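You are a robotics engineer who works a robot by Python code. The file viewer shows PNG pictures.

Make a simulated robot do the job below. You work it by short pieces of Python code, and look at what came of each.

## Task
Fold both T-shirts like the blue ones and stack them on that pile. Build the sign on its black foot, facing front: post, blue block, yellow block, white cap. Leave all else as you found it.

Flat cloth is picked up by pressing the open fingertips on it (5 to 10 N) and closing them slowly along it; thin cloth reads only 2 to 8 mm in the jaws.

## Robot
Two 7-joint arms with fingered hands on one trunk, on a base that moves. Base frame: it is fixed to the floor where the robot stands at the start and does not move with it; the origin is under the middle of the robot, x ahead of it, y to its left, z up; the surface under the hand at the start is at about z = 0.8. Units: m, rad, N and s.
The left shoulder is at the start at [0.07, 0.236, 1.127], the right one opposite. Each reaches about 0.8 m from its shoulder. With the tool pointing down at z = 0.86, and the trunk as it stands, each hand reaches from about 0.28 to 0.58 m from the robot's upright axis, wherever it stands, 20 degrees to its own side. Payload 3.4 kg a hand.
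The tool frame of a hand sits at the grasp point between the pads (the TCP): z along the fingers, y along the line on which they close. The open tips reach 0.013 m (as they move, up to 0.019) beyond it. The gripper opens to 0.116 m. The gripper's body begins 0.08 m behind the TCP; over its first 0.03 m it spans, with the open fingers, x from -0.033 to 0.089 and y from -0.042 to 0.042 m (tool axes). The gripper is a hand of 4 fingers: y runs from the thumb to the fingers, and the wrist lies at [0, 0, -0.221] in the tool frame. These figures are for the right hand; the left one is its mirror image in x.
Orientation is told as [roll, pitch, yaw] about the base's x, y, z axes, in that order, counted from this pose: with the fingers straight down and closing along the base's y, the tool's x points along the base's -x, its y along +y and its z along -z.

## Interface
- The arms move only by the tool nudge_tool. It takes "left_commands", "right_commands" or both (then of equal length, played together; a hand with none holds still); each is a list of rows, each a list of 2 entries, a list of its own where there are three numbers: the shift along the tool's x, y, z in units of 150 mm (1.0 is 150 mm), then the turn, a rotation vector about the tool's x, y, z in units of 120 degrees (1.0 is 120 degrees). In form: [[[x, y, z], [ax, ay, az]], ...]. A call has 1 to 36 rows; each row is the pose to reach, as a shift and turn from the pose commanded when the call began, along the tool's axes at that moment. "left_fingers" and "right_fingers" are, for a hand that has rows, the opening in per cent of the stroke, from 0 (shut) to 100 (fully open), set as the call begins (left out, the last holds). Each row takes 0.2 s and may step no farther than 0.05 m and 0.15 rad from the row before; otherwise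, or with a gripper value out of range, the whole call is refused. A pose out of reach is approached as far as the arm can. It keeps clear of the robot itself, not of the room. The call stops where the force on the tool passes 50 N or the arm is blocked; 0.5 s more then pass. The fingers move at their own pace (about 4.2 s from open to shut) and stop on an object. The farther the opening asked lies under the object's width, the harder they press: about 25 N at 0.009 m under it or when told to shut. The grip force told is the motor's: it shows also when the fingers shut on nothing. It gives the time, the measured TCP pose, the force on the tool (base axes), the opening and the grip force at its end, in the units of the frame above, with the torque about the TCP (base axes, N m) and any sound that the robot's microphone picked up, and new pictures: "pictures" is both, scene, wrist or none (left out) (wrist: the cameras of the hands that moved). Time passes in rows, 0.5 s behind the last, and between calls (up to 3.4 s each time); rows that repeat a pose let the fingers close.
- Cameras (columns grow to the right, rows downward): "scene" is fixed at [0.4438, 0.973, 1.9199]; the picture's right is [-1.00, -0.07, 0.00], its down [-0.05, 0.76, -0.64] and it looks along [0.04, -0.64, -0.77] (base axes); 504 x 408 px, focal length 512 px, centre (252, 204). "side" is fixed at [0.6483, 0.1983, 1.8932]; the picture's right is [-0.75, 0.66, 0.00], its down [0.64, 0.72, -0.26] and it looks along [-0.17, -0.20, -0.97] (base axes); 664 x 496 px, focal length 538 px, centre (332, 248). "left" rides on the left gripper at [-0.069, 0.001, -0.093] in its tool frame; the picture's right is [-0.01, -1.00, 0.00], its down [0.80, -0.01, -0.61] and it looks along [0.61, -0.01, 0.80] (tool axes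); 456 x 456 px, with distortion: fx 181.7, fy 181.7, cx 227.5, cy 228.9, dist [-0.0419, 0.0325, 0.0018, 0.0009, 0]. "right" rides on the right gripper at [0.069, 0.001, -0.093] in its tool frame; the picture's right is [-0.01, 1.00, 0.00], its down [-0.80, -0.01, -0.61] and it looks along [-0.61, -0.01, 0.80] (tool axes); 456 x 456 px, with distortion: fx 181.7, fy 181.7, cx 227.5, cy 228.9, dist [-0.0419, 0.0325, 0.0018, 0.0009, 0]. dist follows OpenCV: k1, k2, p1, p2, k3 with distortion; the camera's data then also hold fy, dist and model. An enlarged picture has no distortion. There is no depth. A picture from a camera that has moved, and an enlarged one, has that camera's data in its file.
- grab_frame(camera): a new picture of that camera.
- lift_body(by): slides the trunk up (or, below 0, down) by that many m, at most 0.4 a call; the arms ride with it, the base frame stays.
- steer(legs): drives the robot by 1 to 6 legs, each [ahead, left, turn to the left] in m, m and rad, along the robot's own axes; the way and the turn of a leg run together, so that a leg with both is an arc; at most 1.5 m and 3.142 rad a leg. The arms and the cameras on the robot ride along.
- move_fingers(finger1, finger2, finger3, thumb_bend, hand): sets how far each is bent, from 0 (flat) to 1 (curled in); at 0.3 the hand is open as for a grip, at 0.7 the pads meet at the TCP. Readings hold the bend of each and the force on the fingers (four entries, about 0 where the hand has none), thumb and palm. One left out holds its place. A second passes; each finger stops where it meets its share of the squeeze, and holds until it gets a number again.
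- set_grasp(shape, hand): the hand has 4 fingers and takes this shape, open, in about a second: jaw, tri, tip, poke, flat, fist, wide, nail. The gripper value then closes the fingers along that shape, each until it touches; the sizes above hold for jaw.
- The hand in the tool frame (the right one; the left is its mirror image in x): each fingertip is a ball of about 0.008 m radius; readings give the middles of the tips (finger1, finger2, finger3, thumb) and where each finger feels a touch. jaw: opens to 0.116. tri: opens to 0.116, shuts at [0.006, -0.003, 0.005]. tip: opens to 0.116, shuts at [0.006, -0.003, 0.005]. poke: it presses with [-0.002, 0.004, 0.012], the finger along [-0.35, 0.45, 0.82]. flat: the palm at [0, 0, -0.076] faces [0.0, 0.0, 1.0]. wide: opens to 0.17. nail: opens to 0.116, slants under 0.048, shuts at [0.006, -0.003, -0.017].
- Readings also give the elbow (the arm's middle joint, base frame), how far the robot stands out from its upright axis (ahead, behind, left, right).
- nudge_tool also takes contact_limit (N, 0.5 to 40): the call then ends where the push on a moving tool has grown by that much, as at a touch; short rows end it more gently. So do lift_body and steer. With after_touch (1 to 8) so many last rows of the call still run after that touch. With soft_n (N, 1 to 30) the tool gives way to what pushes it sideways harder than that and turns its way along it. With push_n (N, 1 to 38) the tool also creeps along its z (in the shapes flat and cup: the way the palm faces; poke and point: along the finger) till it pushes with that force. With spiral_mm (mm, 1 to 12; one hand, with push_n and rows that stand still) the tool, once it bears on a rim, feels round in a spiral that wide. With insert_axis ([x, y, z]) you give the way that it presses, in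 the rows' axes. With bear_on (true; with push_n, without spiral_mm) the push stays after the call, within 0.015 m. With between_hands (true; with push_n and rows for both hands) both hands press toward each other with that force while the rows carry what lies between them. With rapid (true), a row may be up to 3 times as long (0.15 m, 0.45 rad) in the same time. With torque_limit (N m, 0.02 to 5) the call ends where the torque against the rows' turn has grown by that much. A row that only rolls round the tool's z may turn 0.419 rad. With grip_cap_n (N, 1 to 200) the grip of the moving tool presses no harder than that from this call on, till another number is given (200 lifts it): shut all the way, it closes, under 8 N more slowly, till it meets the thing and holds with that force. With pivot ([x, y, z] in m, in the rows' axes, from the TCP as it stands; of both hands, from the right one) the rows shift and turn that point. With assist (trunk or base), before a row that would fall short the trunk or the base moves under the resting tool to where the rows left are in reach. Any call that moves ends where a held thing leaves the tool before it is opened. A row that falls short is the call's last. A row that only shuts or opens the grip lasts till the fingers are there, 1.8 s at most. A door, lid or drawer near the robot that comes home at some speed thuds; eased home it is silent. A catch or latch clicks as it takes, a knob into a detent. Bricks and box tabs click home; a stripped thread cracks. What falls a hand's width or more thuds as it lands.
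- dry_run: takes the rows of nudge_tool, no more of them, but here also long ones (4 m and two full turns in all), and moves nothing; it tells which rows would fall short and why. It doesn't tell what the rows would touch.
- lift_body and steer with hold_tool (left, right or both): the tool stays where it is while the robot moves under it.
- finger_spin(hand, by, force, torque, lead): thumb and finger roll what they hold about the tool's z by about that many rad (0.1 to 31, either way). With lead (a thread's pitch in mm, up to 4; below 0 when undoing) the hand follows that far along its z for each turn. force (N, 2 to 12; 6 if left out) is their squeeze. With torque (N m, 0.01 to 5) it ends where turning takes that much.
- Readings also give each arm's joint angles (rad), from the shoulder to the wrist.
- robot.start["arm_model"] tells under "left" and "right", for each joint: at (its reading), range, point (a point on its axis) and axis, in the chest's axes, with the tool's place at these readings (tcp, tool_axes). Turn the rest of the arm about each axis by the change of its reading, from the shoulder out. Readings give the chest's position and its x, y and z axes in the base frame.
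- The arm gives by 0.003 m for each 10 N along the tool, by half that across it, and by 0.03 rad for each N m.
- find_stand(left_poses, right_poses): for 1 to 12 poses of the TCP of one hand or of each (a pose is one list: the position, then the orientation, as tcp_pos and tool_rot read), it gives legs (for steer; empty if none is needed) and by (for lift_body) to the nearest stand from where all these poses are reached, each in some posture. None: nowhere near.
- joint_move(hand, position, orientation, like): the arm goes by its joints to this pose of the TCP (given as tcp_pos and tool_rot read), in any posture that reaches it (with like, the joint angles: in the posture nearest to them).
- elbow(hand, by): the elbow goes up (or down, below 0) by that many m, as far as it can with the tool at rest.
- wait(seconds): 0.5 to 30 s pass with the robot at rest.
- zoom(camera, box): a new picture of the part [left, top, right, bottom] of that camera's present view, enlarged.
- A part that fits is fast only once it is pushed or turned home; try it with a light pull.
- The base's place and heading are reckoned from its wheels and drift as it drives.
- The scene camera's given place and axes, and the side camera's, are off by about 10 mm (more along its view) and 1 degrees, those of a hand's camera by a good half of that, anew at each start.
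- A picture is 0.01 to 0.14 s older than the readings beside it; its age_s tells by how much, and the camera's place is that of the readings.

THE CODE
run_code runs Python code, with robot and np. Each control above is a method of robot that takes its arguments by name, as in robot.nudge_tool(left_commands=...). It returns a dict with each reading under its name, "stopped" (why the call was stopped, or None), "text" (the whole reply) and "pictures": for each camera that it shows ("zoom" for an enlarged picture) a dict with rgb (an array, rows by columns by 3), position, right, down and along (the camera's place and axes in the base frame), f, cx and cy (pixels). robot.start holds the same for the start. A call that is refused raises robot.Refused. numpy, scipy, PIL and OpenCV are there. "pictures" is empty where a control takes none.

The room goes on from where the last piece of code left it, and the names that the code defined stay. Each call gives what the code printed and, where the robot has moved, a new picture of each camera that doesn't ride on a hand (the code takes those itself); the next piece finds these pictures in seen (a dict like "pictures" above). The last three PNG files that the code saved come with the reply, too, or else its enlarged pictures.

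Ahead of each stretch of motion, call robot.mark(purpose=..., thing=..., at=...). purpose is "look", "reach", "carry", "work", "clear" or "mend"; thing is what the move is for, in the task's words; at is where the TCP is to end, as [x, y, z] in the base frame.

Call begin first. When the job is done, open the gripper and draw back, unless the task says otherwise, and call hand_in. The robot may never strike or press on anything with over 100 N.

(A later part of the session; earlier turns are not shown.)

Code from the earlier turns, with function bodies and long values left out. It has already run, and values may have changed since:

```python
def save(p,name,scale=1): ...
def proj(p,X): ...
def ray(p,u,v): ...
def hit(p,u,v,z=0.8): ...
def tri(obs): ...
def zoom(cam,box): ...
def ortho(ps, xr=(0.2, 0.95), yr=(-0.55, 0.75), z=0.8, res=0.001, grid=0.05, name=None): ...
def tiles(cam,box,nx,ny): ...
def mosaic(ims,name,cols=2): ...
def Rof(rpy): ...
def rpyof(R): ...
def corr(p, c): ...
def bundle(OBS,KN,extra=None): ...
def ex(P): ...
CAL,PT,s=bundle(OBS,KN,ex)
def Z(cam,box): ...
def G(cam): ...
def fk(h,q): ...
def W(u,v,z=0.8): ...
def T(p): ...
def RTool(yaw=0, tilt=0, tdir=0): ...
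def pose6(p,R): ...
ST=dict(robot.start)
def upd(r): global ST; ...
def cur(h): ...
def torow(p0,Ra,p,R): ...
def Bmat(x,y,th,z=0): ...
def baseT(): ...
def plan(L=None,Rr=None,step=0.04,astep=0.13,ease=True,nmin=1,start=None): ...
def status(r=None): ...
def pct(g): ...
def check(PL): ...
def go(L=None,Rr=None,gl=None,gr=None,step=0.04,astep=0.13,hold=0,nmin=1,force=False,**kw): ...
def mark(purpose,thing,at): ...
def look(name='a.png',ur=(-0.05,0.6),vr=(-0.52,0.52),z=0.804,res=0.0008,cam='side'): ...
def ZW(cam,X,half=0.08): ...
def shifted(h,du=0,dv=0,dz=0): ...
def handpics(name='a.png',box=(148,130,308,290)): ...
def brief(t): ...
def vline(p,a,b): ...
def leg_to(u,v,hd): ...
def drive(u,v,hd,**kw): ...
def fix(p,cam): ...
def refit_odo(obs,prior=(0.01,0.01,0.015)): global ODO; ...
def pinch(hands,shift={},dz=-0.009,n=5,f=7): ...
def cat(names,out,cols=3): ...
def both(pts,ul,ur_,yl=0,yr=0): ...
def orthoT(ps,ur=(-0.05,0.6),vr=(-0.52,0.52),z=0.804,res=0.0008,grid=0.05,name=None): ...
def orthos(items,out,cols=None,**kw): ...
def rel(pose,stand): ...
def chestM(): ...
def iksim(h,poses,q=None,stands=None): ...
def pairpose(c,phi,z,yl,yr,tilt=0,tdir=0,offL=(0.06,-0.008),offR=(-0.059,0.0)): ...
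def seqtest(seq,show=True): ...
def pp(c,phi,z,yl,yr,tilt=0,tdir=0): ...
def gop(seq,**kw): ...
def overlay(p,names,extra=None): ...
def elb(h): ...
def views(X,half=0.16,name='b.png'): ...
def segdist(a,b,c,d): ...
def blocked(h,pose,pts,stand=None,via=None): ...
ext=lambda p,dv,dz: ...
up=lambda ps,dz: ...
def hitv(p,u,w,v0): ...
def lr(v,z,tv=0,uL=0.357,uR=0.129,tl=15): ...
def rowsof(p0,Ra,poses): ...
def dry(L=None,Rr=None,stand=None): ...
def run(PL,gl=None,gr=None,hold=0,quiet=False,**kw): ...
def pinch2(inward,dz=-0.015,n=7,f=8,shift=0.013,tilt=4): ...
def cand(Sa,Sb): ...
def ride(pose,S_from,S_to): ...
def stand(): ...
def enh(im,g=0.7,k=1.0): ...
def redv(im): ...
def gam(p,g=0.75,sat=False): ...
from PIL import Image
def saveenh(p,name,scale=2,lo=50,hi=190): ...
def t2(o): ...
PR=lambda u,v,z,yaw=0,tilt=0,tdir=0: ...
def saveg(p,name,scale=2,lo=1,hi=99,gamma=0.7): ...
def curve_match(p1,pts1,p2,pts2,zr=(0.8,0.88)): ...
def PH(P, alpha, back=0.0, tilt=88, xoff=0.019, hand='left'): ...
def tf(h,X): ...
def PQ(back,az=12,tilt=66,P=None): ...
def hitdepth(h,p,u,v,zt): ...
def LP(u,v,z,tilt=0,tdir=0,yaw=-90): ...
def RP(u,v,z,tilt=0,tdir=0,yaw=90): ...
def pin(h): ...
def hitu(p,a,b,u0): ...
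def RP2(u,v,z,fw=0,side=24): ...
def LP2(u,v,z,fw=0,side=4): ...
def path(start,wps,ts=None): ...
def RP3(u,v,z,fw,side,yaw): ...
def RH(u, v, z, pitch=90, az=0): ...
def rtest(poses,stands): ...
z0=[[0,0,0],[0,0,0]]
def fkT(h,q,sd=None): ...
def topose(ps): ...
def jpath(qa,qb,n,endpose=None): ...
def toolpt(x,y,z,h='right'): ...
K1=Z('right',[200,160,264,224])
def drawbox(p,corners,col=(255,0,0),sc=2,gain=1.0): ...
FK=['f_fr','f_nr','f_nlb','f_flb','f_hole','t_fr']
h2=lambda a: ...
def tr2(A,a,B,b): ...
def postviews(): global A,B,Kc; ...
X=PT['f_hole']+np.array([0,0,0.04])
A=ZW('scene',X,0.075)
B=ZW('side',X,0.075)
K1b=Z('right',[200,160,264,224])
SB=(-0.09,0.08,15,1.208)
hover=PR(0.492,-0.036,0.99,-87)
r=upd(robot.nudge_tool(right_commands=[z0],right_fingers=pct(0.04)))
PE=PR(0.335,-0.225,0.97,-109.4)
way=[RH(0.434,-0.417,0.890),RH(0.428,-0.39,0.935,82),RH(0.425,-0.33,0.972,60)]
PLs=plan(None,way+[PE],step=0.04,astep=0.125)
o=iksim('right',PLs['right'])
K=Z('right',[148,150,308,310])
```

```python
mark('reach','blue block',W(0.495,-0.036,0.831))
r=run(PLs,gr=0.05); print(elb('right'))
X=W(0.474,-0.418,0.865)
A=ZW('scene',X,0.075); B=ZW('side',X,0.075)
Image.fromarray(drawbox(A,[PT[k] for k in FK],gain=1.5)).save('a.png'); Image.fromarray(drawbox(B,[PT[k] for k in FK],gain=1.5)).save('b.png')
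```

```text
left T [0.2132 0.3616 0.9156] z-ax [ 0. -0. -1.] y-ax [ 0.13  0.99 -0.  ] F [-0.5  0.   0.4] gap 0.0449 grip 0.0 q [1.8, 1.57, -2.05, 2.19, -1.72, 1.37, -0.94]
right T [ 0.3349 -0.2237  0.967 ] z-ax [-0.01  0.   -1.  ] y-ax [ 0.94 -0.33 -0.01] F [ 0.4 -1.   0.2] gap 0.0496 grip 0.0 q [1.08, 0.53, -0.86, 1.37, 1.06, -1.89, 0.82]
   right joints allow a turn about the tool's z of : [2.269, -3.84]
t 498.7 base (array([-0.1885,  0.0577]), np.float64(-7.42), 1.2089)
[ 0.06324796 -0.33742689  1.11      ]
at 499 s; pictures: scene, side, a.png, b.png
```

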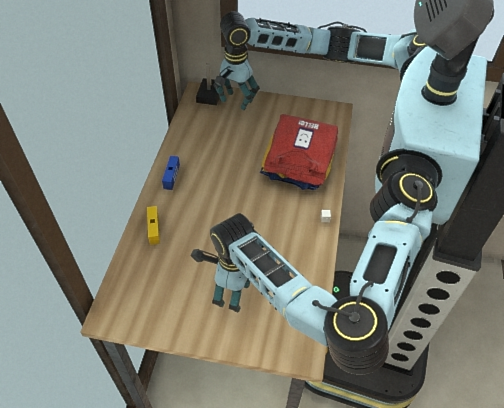

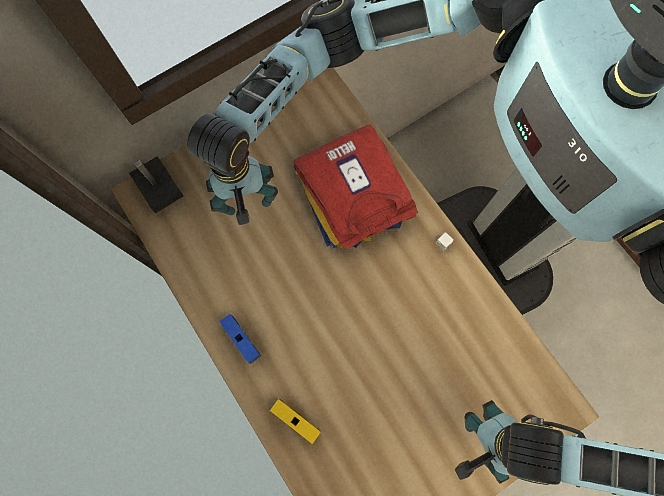

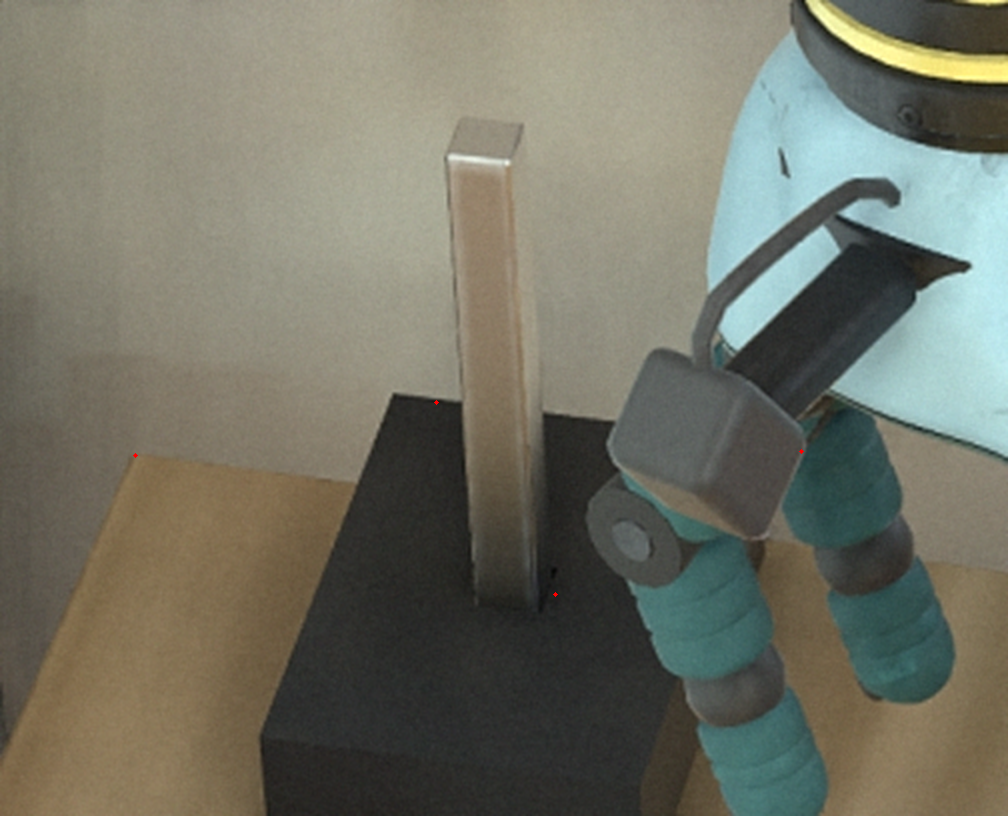

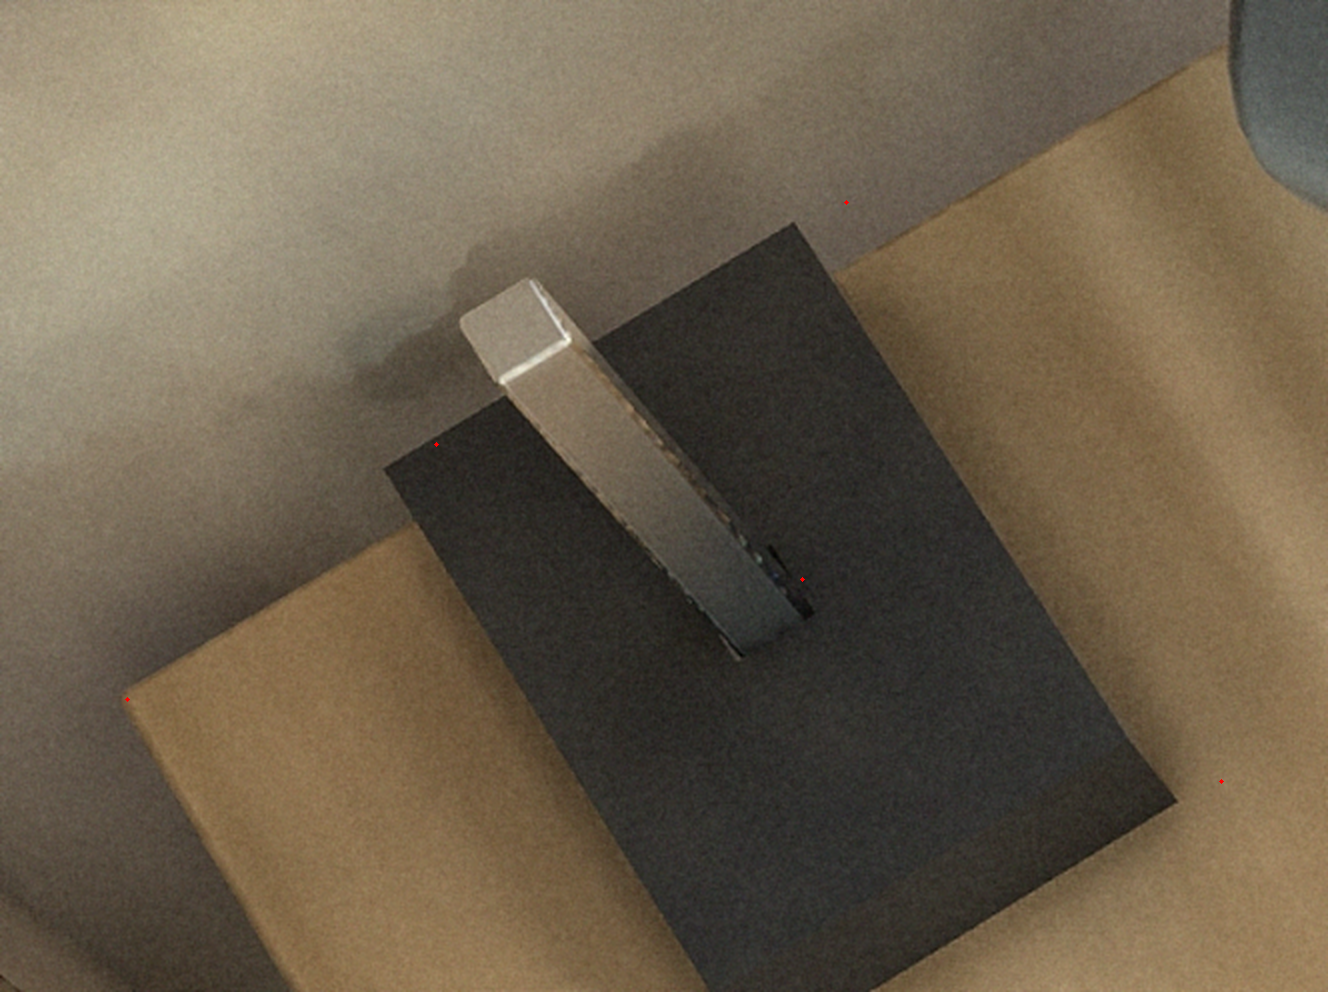

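```python
pc=[tr2(A,a,B,b) for a,b in [((459,117),(458,319)),((524,122),(532,276)),((511,162),(572,339)),((446,156),(500,384))]]
print(np.round([T(x) for x in pc],4)); PT['post_top']=np.mean(pc,0); print('top',np.round(T(PT['post_top']),4))
PT['f_fr']=tr2(A,(393,394),B,(384,469)); PT['f_nr']=hit(B,h2(794),h2(222),0.8253); PT['f_nlb']=hit(B,h2(1178),h2(801),0.8)
print(np.round([T(PT[k]) for k in ('f_fr','f_nr','f_nlb')],4))
hb=[hit(B,h2(738),h2(662),0.8253),hit(B,h2(815),h2(615),0.8253)]; print(np.round([T(x) for x in hb],4))
for SB in [(-0.09,0.08,15,1.209),(-0.08,0.07,15,1.209),(-0.09,0.07,18,1.209)]:
    print(SB)
    ps=[PR(0.495,-0.036,0.9,-87),PR(0.495,-0.036,0.831,-87),PR(0.49,-0.1,0.95,-88),PR(0.48,-0.3,0.98,-90),PR(0.474,-0.418,0.97,-90),PR(0.474,-0.418,0.856,-90),PR(0.474,-0.418,0.95,-90),PR(0.48,-0.15,0.95,-80),PR(0.487,0.155,0.9,-70),PR(0.487,0.155,0.831,-70)]
    o=iksim('right',ps,stands=[SB]*len(ps))
    for p_,x in zip(ps,o): print('  ',np.round(T(p_[0]),3),np.round(x[0],2),'elb',np.round(x[1],3),'%.4f'%x[2])
    print(dry(None,ps,SB))
```

```text
[[ 0.4806 -0.4249  0.921 ]
 [ 0.4689 -0.4242  0.9221]
 [ 0.4688 -0.4135  0.9215]
 [ 0.4802 -0.4133  0.9212]]
top [ 0.4746 -0.419   0.9214]
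[[ 0.5097 -0.4679  0.8248]
 [ 0.44   -0.4682  0.8253]
 [ 0.4391 -0.3685  0.8   ]]
[[ 0.4809 -0.4114  0.8253]
 [ 0.4679 -0.4115  0.8253]]
(-0.09, 0.08, 15, 1.209)
   [ 0.495 -0.036  0.9  ] [ 0.91  0.69 -0.85  1.45  1.04 -1.74  0.75] elb [ 0.26  -0.234  1.086] 0.0000
   [ 0.495 -0.036  0.831] [ 0.83  0.65 -0.9   1.34  0.98 -1.58  0.71] elb [ 0.251 -0.226  1.065] 0.0002
   [ 0.49 -0.1   0.95] [ 0.91  0.87 -0.76  1.57  1.15 -1.82  0.7 ] elb [ 0.245 -0.279  1.108] 0.0003
   [ 0.48 -0.3   0.98] [ 0.75  1.31 -0.6   1.47  1.36 -1.72  0.31] elb [ 0.177 -0.363  1.163] 0.0000
   [ 0.474 -0.418  0.97 ] [ 0.72  1.38 -0.59  1.14  1.38 -1.64 -0.05] elb [ 0.165 -0.372  1.175] 0.0001
   [ 0.474 -0.418  0.856] [ 0.58  1.26 -0.66  1.01  1.38 -1.39 -0.1 ] elb [ 0.173 -0.36   1.138] 0.0000
   [ 0.474 -0.418  0.95 ] [ 0.69  1.38 -0.6   1.14  1.4  -1.59 -0.05] elb [ 0.164 -0.372  1.171] 0.0001
   [ 0.48 -0.15  0.95] [ 0.83  1.02 -0.71  1.63  1.21 -1.78  0.5 ] elb [ 0.221 -0.314  1.118] 0.0000
   [0.487 0.155 0.9  ] [ 1.12  0.13 -1.02  0.98  0.93 -1.68  0.6 ] elb [ 0.285 -0.077  1.105] 0.0000
   [0.487 0.155 0.831] [ 1.05  0.08 -1.06  0.83  0.89 -1.52  0.54] elb [ 0.273 -0.065  1.086] 0.0003
every row is in reach
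(-0.08, 0.07, 15, 1.209)
   [ 0.495 -0.036  0.9  ] [ 0.9   0.68 -0.86  1.49  1.04 -1.75  0.79] elb [ 0.268 -0.243  1.083] 0.0000
   [ 0.495 -0.036  0.831] [ 0.81  0.64 -0.91  1.39  0.97 -1.59  0.75] elb [ 0.259 -0.236  1.063] 0.0002
   [ 0.49 -0.1   0.95] [ 0.89  0.87 -0.76  1.62  1.15 -1.83  0.75] elb [ 0.254 -0.289  1.105] 0.0003
   [ 0.48 -0.3   0.98] [ 0.71  1.35 -0.58  1.54  1.39 -1.7   0.36] elb [ 0.18  -0.378  1.166] 0.0000
   [ 0.474 -0.418  0.97 ] [ 0.64  1.45 -0.58  1.24  1.46 -1.6   0.01] elb [ 0.162 -0.39   1.185] 0.0000
   [ 0.474 -0.418  0.856] [ 0.51  1.33 -0.67  1.12  1.44 -1.35 -0.03] elb [ 0.172 -0.378  1.147] 0.0000
   [ 0.474 -0.418  0.95 ] [ 0.61  1.44 -0.6   1.24  1.47 -1.55  0.  ] elb [ 0.162 -0.389  1.181] 0.0001
   [ 0.48 -0.15  0.95] [ 0.81  1.02 -0.7   1.68  1.22 -1.79  0.54] elb [ 0.229 -0.324  1.116] 0.0000
   [0.487 0.155 0.9  ] [ 1.12  0.12 -1.02  1.    0.93 -1.69  0.63] elb [ 0.293 -0.084  1.102] 0.0000
   [0.487 0.155 0.831] [ 1.04  0.07 -1.07  0.85  0.89 -1.53  0.58] elb [ 0.281 -0.073  1.083] 0.0003
every row is in reach
(-0.09, 0.07, 18, 1.209)
   [ 0.495 -0.036  0.9  ] [ 0.87  0.75 -0.82  1.51  1.06 -1.74  0.79] elb [ 0.268 -0.243  1.086] 0.0003
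   [ 0.495 -0.036  0.831] [ 0.78  0.71 -0.87  1.4   0.99 -1.58  0.75] elb [ 0.259 -0.236  1.065] 0.0002
   [ 0.49 -0.1   0.95] [ 0.86  0.94 -0.72  1.63  1.18 -1.81  0.74] elb [ 0.252 -0.289  1.11 ] 0.0003
   [ 0.48 -0.3   0.98] [ 0.63  1.44 -0.56  1.53  1.46 -1.64  0.35] elb [ 0.177 -0.375  1.182] 0.0000
   [ 0.474 -0.418  0.97 ] [ 0.56  1.54 -0.58  1.22  1.55 -1.54 -0.01] elb [ 0.163 -0.384  1.201] 0.0001
   [ 0.474 -0.418  0.856] [ 0.45  1.39 -0.68  1.1   1.53 -1.3  -0.05] elb [ 0.176 -0.373  1.159] 0.0000
   [ 0.474 -0.418  0.95 ] [ 0.54  1.53 -0.61  1.21  1.56 -1.49 -0.02] elb [ 0.164 -0.383  1.197] 0.0001
   [ 0.48 -0.15  0.95] [ 0.76  1.1  -0.66  1.68  1.25 -1.76  0.54] elb [ 0.227 -0.324  1.123] 0.0000
   [0.487 0.155 0.9  ] [ 1.1   0.19 -0.99  1.05  0.93 -1.7   0.64] elb [ 0.294 -0.085  1.099] 0.0000
   [0.487 0.155 0.831] [ 1.02  0.15 -1.04  0.9   0.89 -1.54  0.59] elb [ 0.282 -0.075  1.08 ] 0.0002
every row is in reach
at 499 s; pictures: scene, side
```

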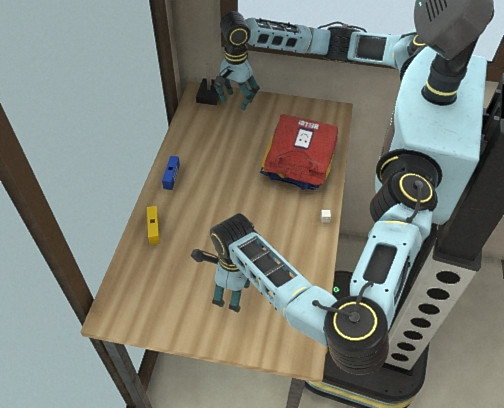

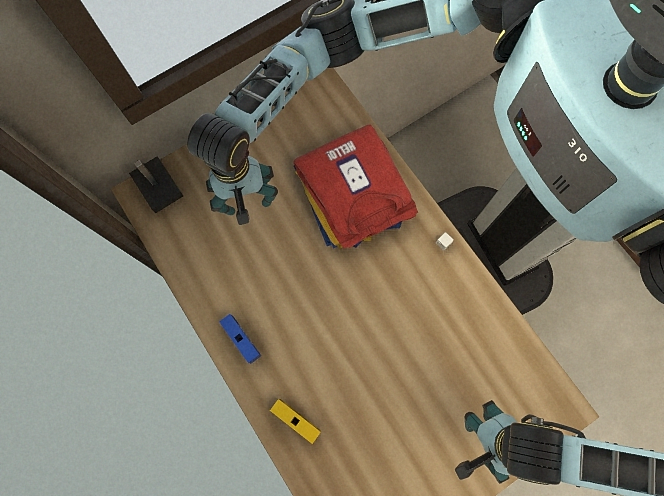

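```python
Xl=toolpt(0,0,-0.13,'left')
A2=ZW('scene',Xl,0.11); B2=ZW('side',Xl,0.11)
pts=[toolpt(x,y,z,'left') for x in (0.06,) for y in (-0.02,0.02) for z in (-0.12,-0.16)]
Image.fromarray(drawbox(A2,pts)).save('a.png'); Image.fromarray(drawbox(B2,pts)).save('b.png')
C2=ZW('side',W(0.43,-0.48,1.0),0.2)
Image.fromarray(drawbox(C2,[W(0.443,-0.48,0.95),W(0.443,-0.505,0.95),W(0.443,-0.48,1.1),W(0.443,-0.48,1.2)],gain=1.5)).save('c.png')
```

```text
at 499 s; pictures: a.png, b.png, c.png
```

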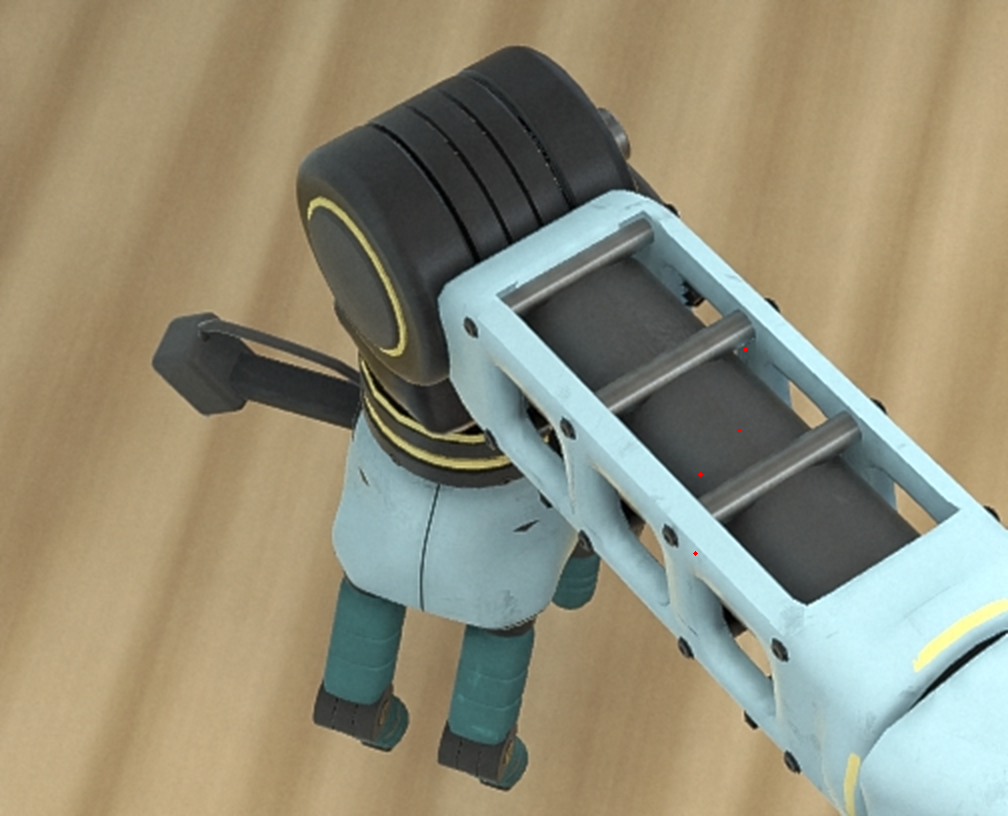

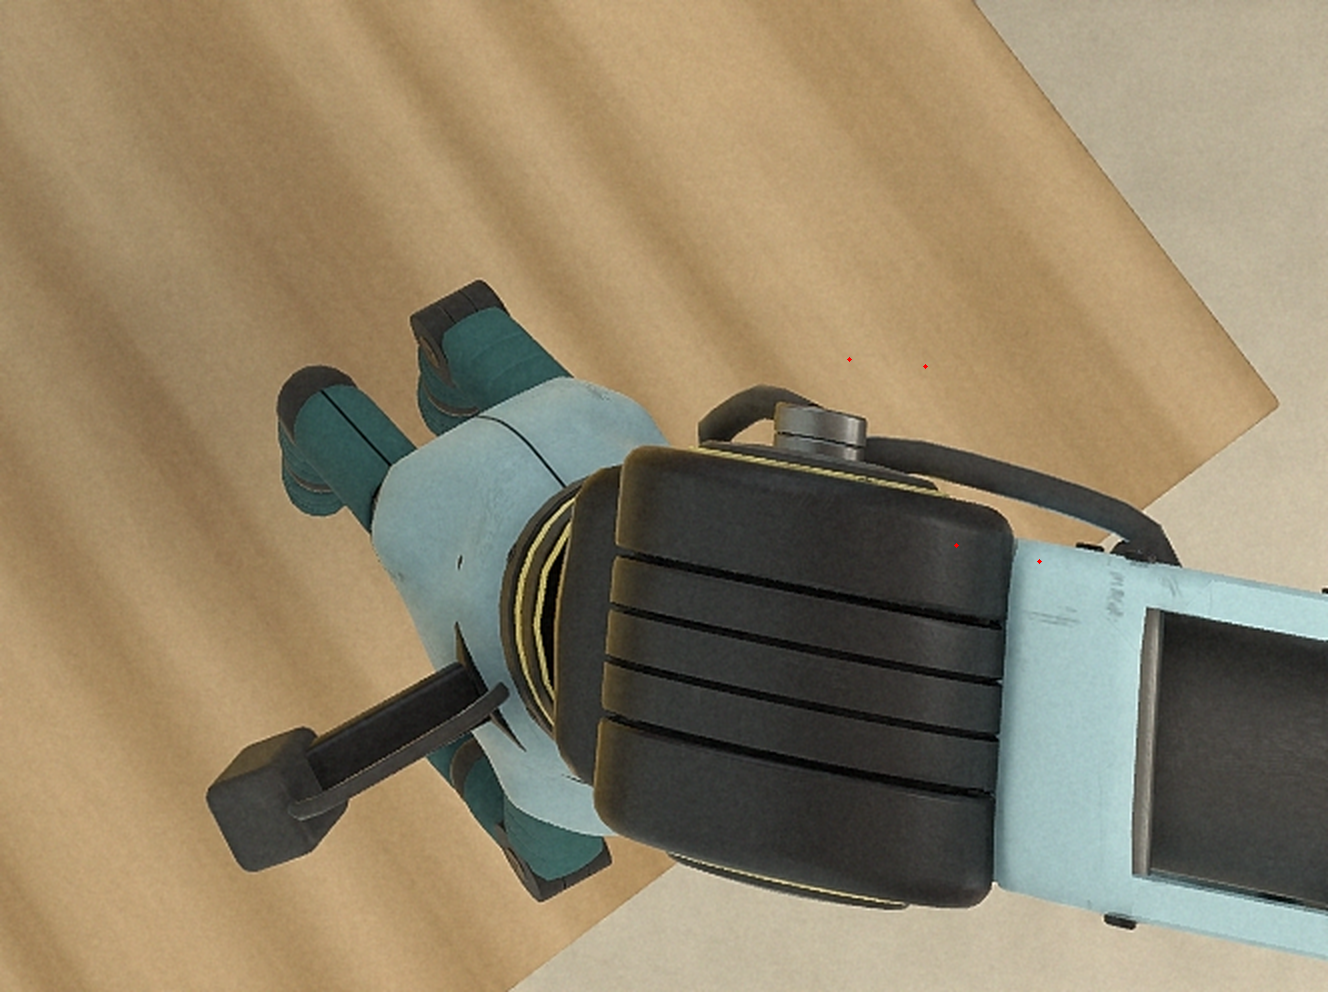

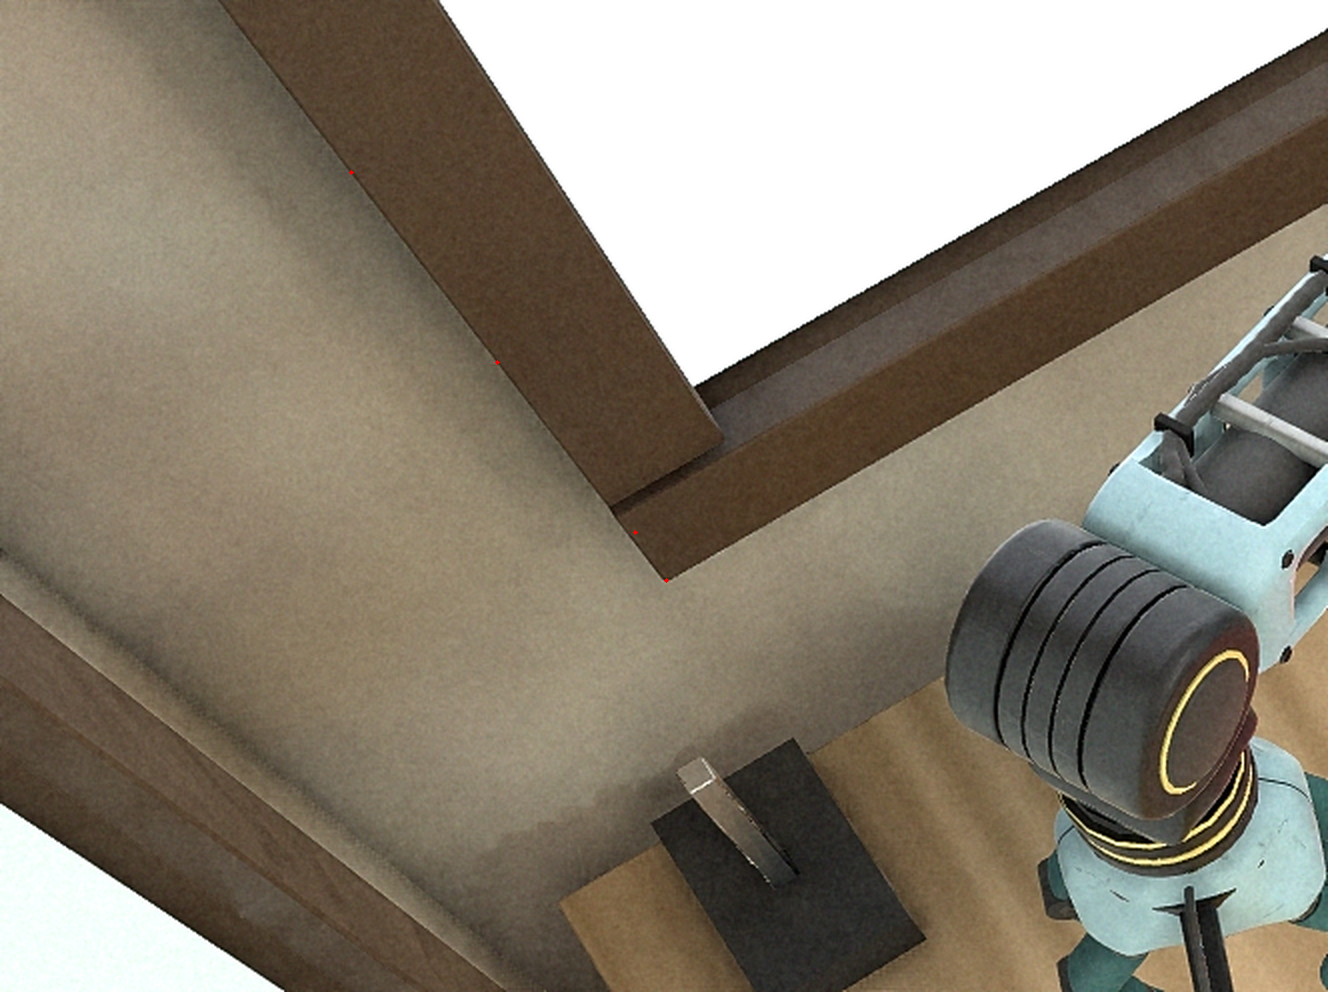

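```python
r=drive(-0.09,0.08,15); print(elb('right'))
Ka=G('right'); Image.fromarray(drawbox(Ka,[PT[k] for k in ('b_fr','b_nr','b_fl','b_hole','b_nlb','post_top','y_hole','y_nr','y_fr')])).save('K.png')
```

```text
leg [0.1   0.016 0.391]
left T [0.1632 0.5124 0.9159] z-ax [ 0.01 -0.   -1.  ] y-ax [-0.26  0.97 -0.  ] F [-1.1 -0.1 -0.1] gap 0.0449 grip 0.0 q [1.8, 1.57, -2.05, 2.19, -1.72, 1.37, -0.94]
right T [0.4981 0.0174 0.9675] z-ax [-0.01 -0.   -1.  ] y-ax [ 1.    0.05 -0.01] F [-0.1 -0.5 -0.1] gap 0.0496 grip 0.1 q [1.08, 0.53, -0.86, 1.37, 1.06, -1.89, 0.82]
t 500.9 base (array([-0.0918,  0.075 ]), np.float64(15.15), 1.2089)
[ 0.29098909 -0.19167719  1.11      ]
at 501 s; pictures: scene, side, K.png
```

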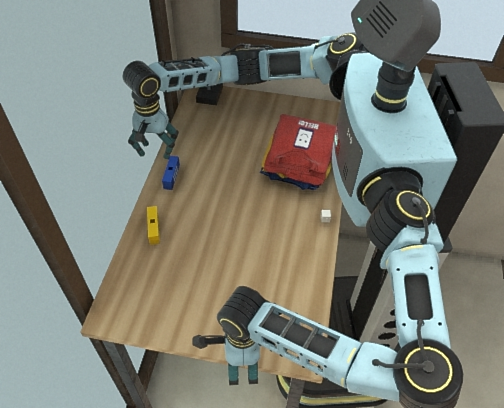

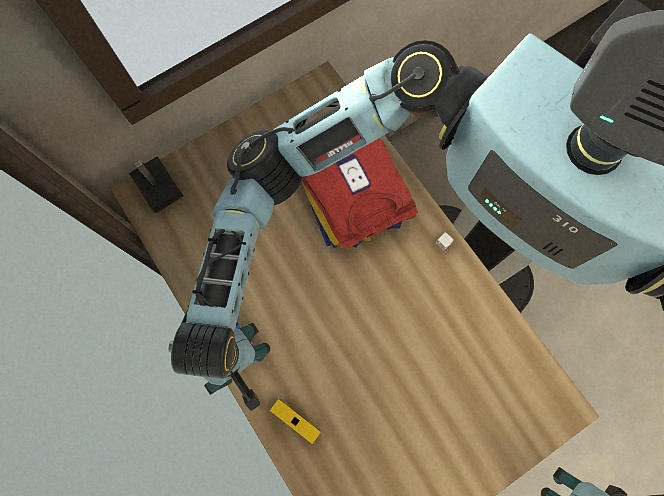

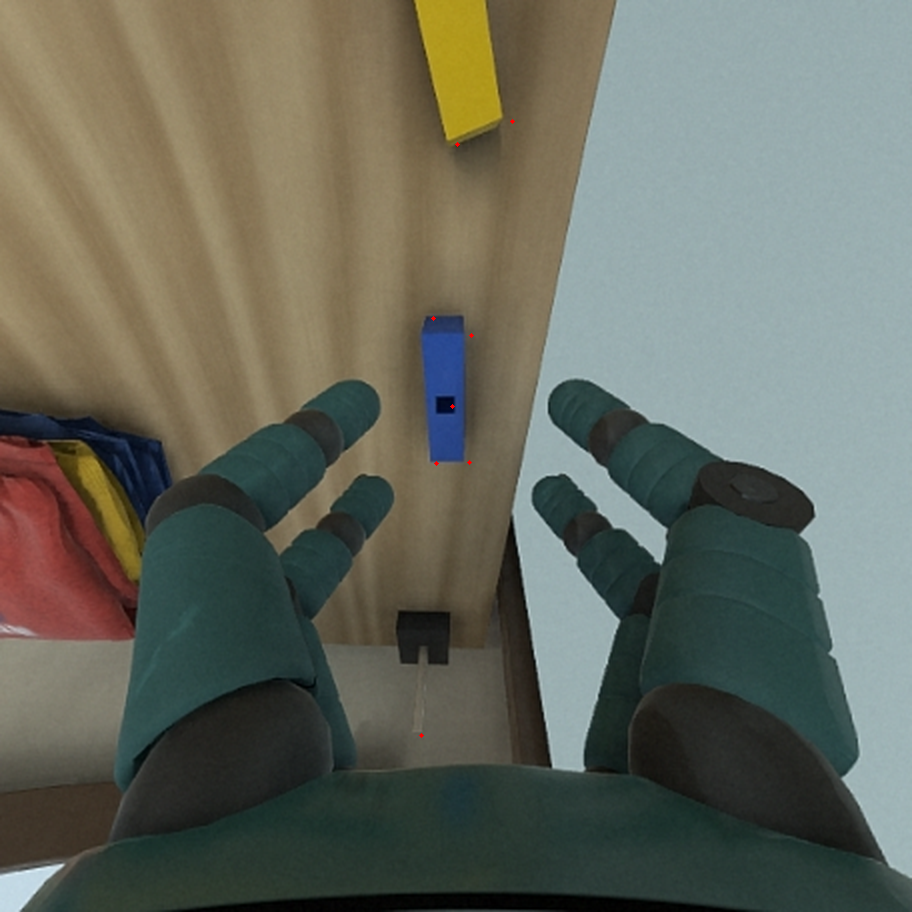

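```python
Ka=Z('right',[178,150,266,238]); Kb=Z('right',[176,298,252,374]); Kc=Z('right',[190,10,270,90])
Image.fromarray(drawbox(Ka,[PT[k] for k in ('b_fr','b_nr','b_fl','b_hole','b_nlb')],gain=1.4)).save('a.png')
Image.fromarray(drawbox(Kb,[PT[k] for k in ('post_top','f_fr','f_nr','f_nlb','t_fr')],gain=1.6)).save('b.png')
Image.fromarray(drawbox(Kc,[PT[k] for k in ('y_nr','y_fr')],gain=1.2)).save('c.png')
```

```text
at 501 s; pictures: a.png, b.png, c.png
```

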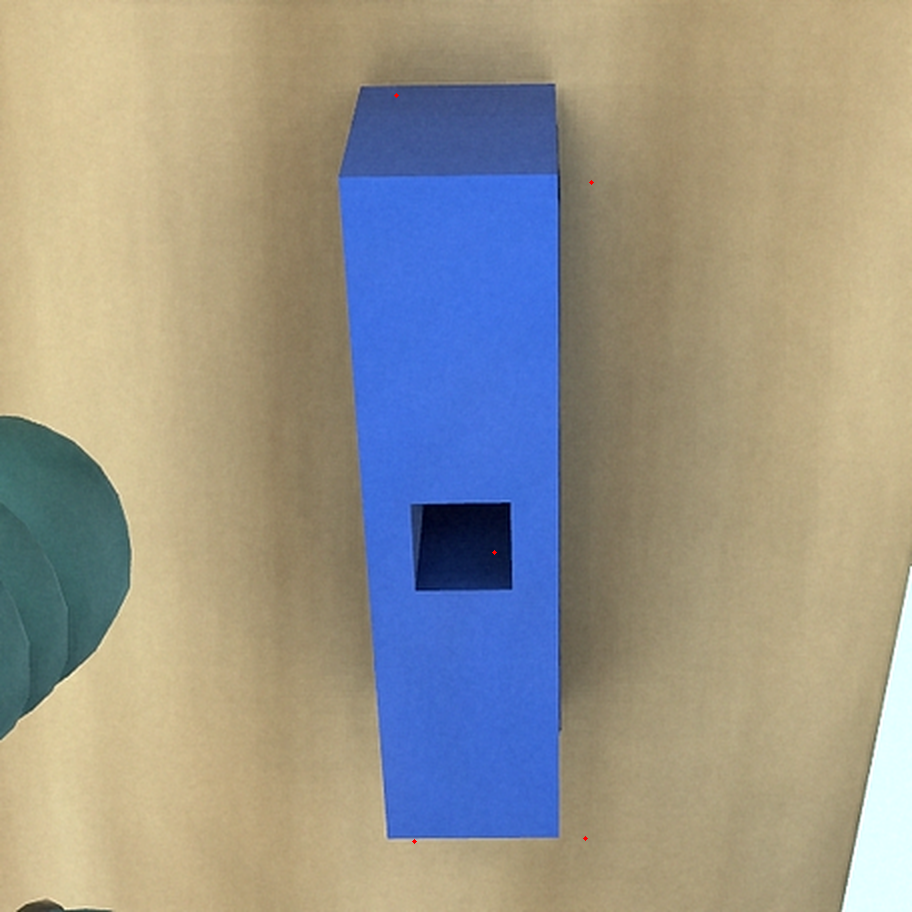

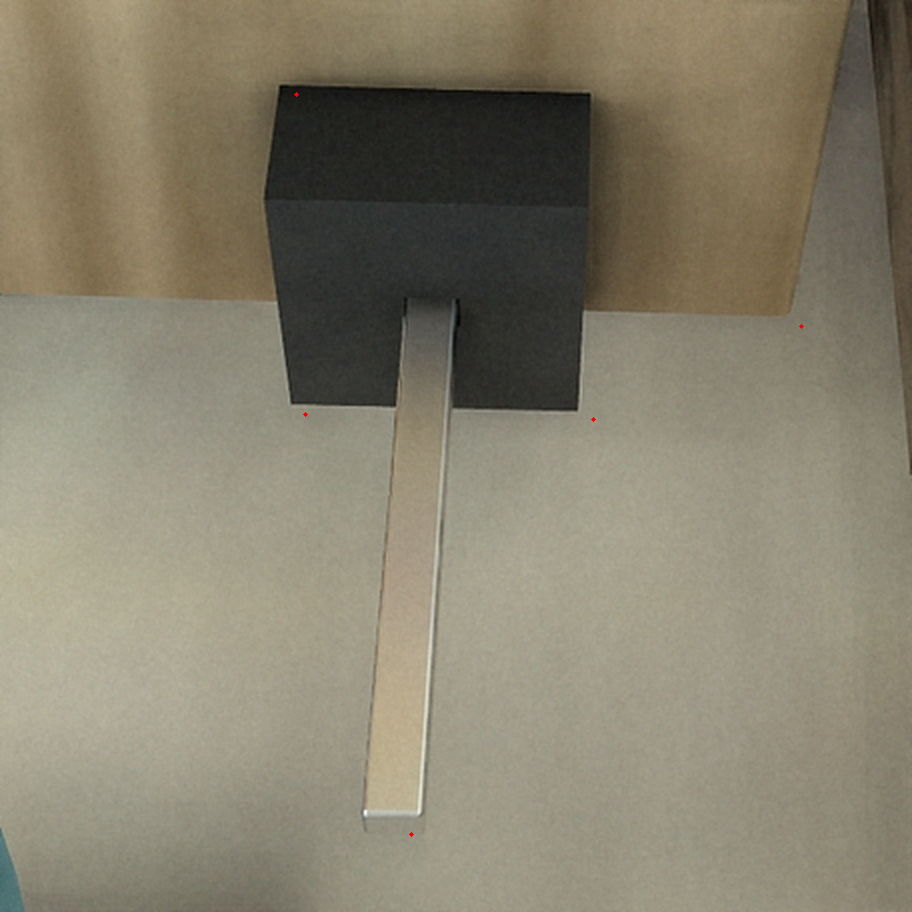

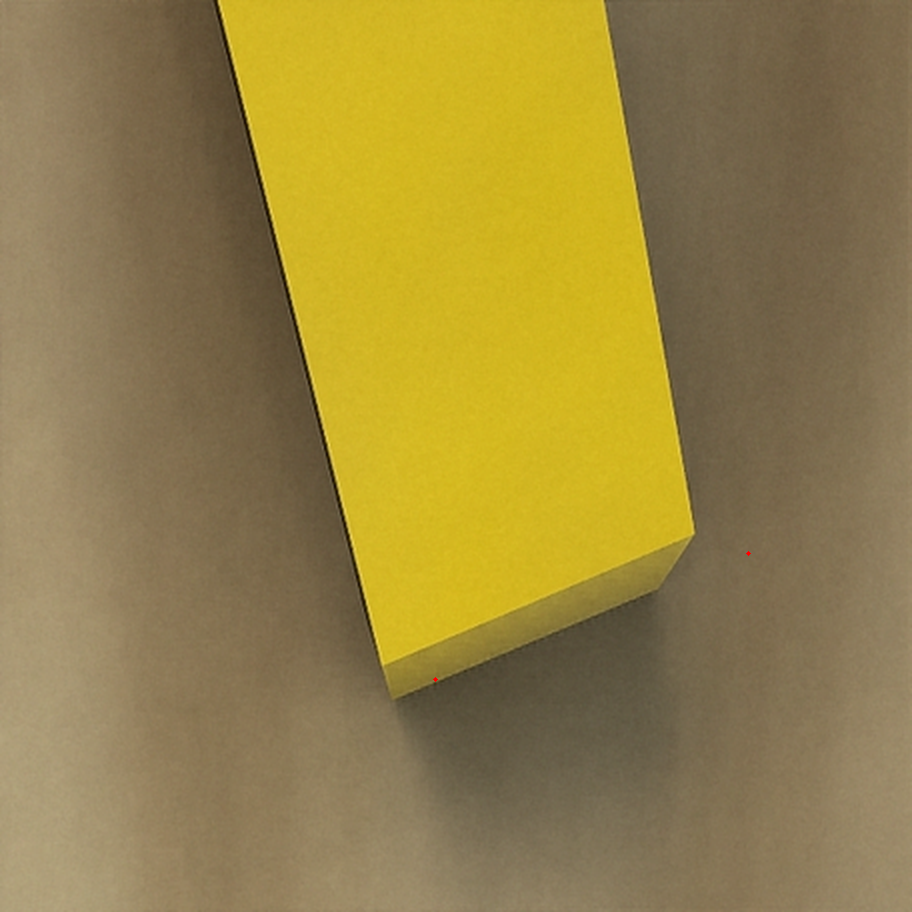

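```python
O=lambda p,a,b,k:(p,h2(a),h2(b),PT[k])
refit_odo([O(Ka,558,174,'b_fl'),O(Ka,361,86,'b_nlb'),O(Ka,559,837,'b_fr'),O(Ka,387,838,'b_nr'),O(Ka,463,547,'b_hole'),O(Kb,280,85,'f_nlb'),O(Kb,291,404,'f_nr'),O(Kb,578,411,'f_fr'),O(Kb,394,823,'post_top'),O(Kc,384,664,'y_nr'),O(Kc,695,533,'y_fr')])
status()
Ka=Z('right',[178,150,266,238])
c=np.array([T(hit(Ka,h2(a),h2(b),0.8352)) for a,b in [(339,176),(558,174),(559,837),(387,838)]]); print(np.round(c,4))
hh=np.array([T(hit(Ka,h2(a),h2(b),0.8352)) for a,b in [(411,504),(511,502),(513,589),(416,590)]]); print(np.round(hh,4),hh.mean(0),c.mean(0))
d=(c[0]+c[1]-c[2]-c[3])/2; print('az',np.degrees(np.arctan2(d[1],d[0])),np.linalg.norm(d))
```

```text
drift [ 0.0041 -0.0015 -0.0014] res px [-0.8 -0.3  2.1  0.5 -0.2 -2.3  0.3 -1.2  0.4 -1.2 -0.4  3.4 -0.2  3.9
  0.2  3.1 -0.8  4.7 -0.5 -1.  -0.1  0.8]
left T [0.1681 0.512  0.9159] z-ax [ 0.01 -0.   -1.  ] y-ax [-0.26  0.97 -0.  ] F [-1.1 -0.1 -0.1] gap 0.0449 grip 0.0 q [1.8, 1.57, -2.05, 2.19, -1.72, 1.37, -0.94]
right T [0.5023 0.0165 0.9675] z-ax [-0.01 -0.   -1.  ] y-ax [ 1.    0.05 -0.01] F [-0.1 -0.5 -0.1] gap 0.0496 grip 0.1 q [1.08, 0.53, -0.86, 1.37, 1.06, -1.89, 0.82]
t 500.9 base (array([-0.0876,  0.0749]), np.float64(15.07), 1.2089)
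[[ 0.4784  0.0128  0.8352]
 [ 0.5044  0.0142  0.8352]
 [ 0.5102 -0.0852  0.8352]
 [ 0.4842 -0.0867  0.8352]]
[[ 0.4874 -0.0302  0.8352]
 [ 0.5006 -0.0293  0.8352]
 [ 0.5015 -0.0425  0.8352]
 [ 0.4882 -0.0433  0.8352]] [ 0.49440801 -0.03634772  0.8352    ] [ 0.4943229 -0.0362193  0.8352   ]
az 93.32590573564156 0.09965254842779242
at 501 s; pictures: 1247_zoom.png
```

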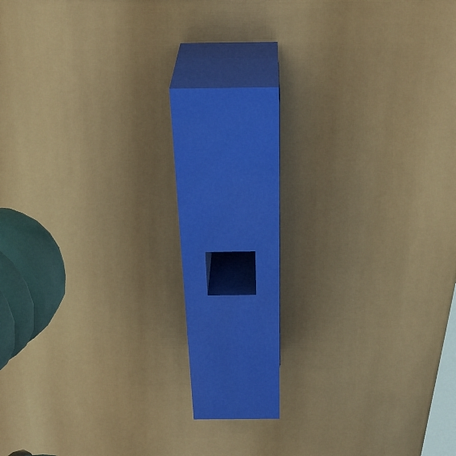

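```python
mark('reach','blue block',W(0.4943,-0.0363,0.830))
r=go(None,[PR(0.4955,-0.028,0.90,-86.7),PR(0.4943,-0.0363,0.855,-86.7),PR(0.4943,-0.0363,0.830,-86.7)],gr=0.042,step=0.028)
K=Z('right',[128,100,328,300]); save(K,'K.png',2)
print(np.round(T(hit(K,228,228,0.8352)),4))
```

```text
left T [0.1654 0.5124 0.9158] z-ax [ 0.01 -0.   -1.  ] y-ax [-0.26  0.97 -0.  ] F [-1.1  0.5 -0.4] gap 0.0449 grip 0.1 q [1.8, 1.56, -2.05, 2.18, -1.72, 1.36, -0.94]
right T [ 0.4927 -0.0358  0.847 ] z-ax [-0.03  0.   -1.  ] y-ax [ 1.    0.06 -0.03] F [-0.4 -4.  40.4] gap 0.0426 grip 0.1 q [0.88, 0.66, -0.94, 1.34, 1.04, -1.61, 0.7]
   right joints allow a turn about the tool's z of : [3.142, -3.84]
t 503.0 base (array([-0.0876,  0.0749]), np.float64(15.07), 1.2098)
[ 0.4898 -0.0193  0.8352]
at 503 s; pictures: scene, side, K.png
```

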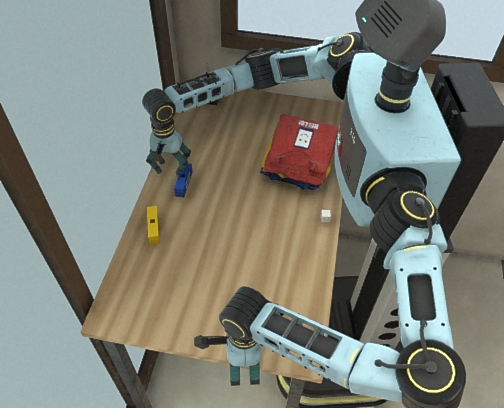

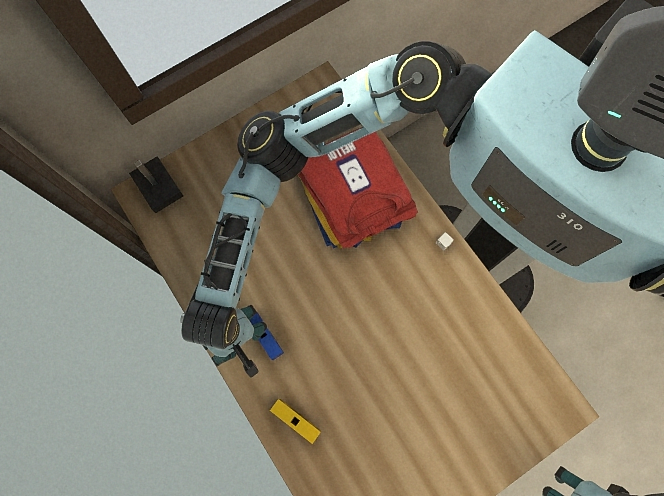

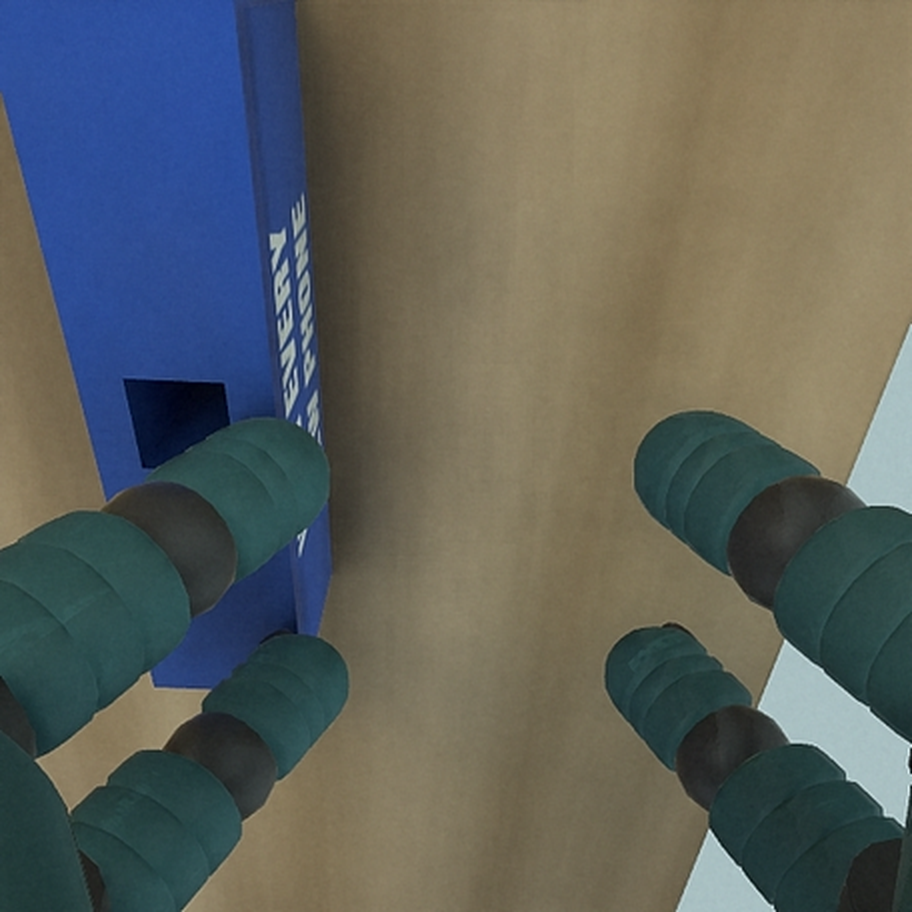

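```python
print(ST['right_finger forces'],ST['right_touch'])
X=W(0.455,-0.02,0.82)
A=ZW('scene',X,0.075); B=ZW('side',X,0.075)
Image.fromarray(drawbox(A,[PT[k] for k in ('b_fr','b_nr','b_fl','b_hole','b_nlb')],gain=1.3)).save('a.png'); Image.fromarray(drawbox(B,[PT[k] for k in ('b_fr','b_nr','b_fl','b_hole','b_nlb')],gain=1.3)).save('b.png')
hh=np.array([T(hit(K,h2(a),h2(b),0.8352)) for a,b in [(123,378),(225,383),(143,469),(154,686),(240,20),(3,100)]]); print(np.round(hh,4))
```

```text
[0.0, 0.0, 16.3, 0.1, 23.9, 0.1] [None, None, [-0.0201, -0.0294, 0.0123], [0.0202, -0.0293, 0.0121]]
[[ 0.4452 -0.0106  0.8352]
 [ 0.4586 -0.0104  0.8352]
 [ 0.4454 -0.0242  0.8352]
 [ 0.4398 -0.0671  0.8352]
 [ 0.4648  0.0294  0.8352]
 [ 0.4381  0.0208  0.8352]]
at 503 s; pictures: a.png, b.png
```

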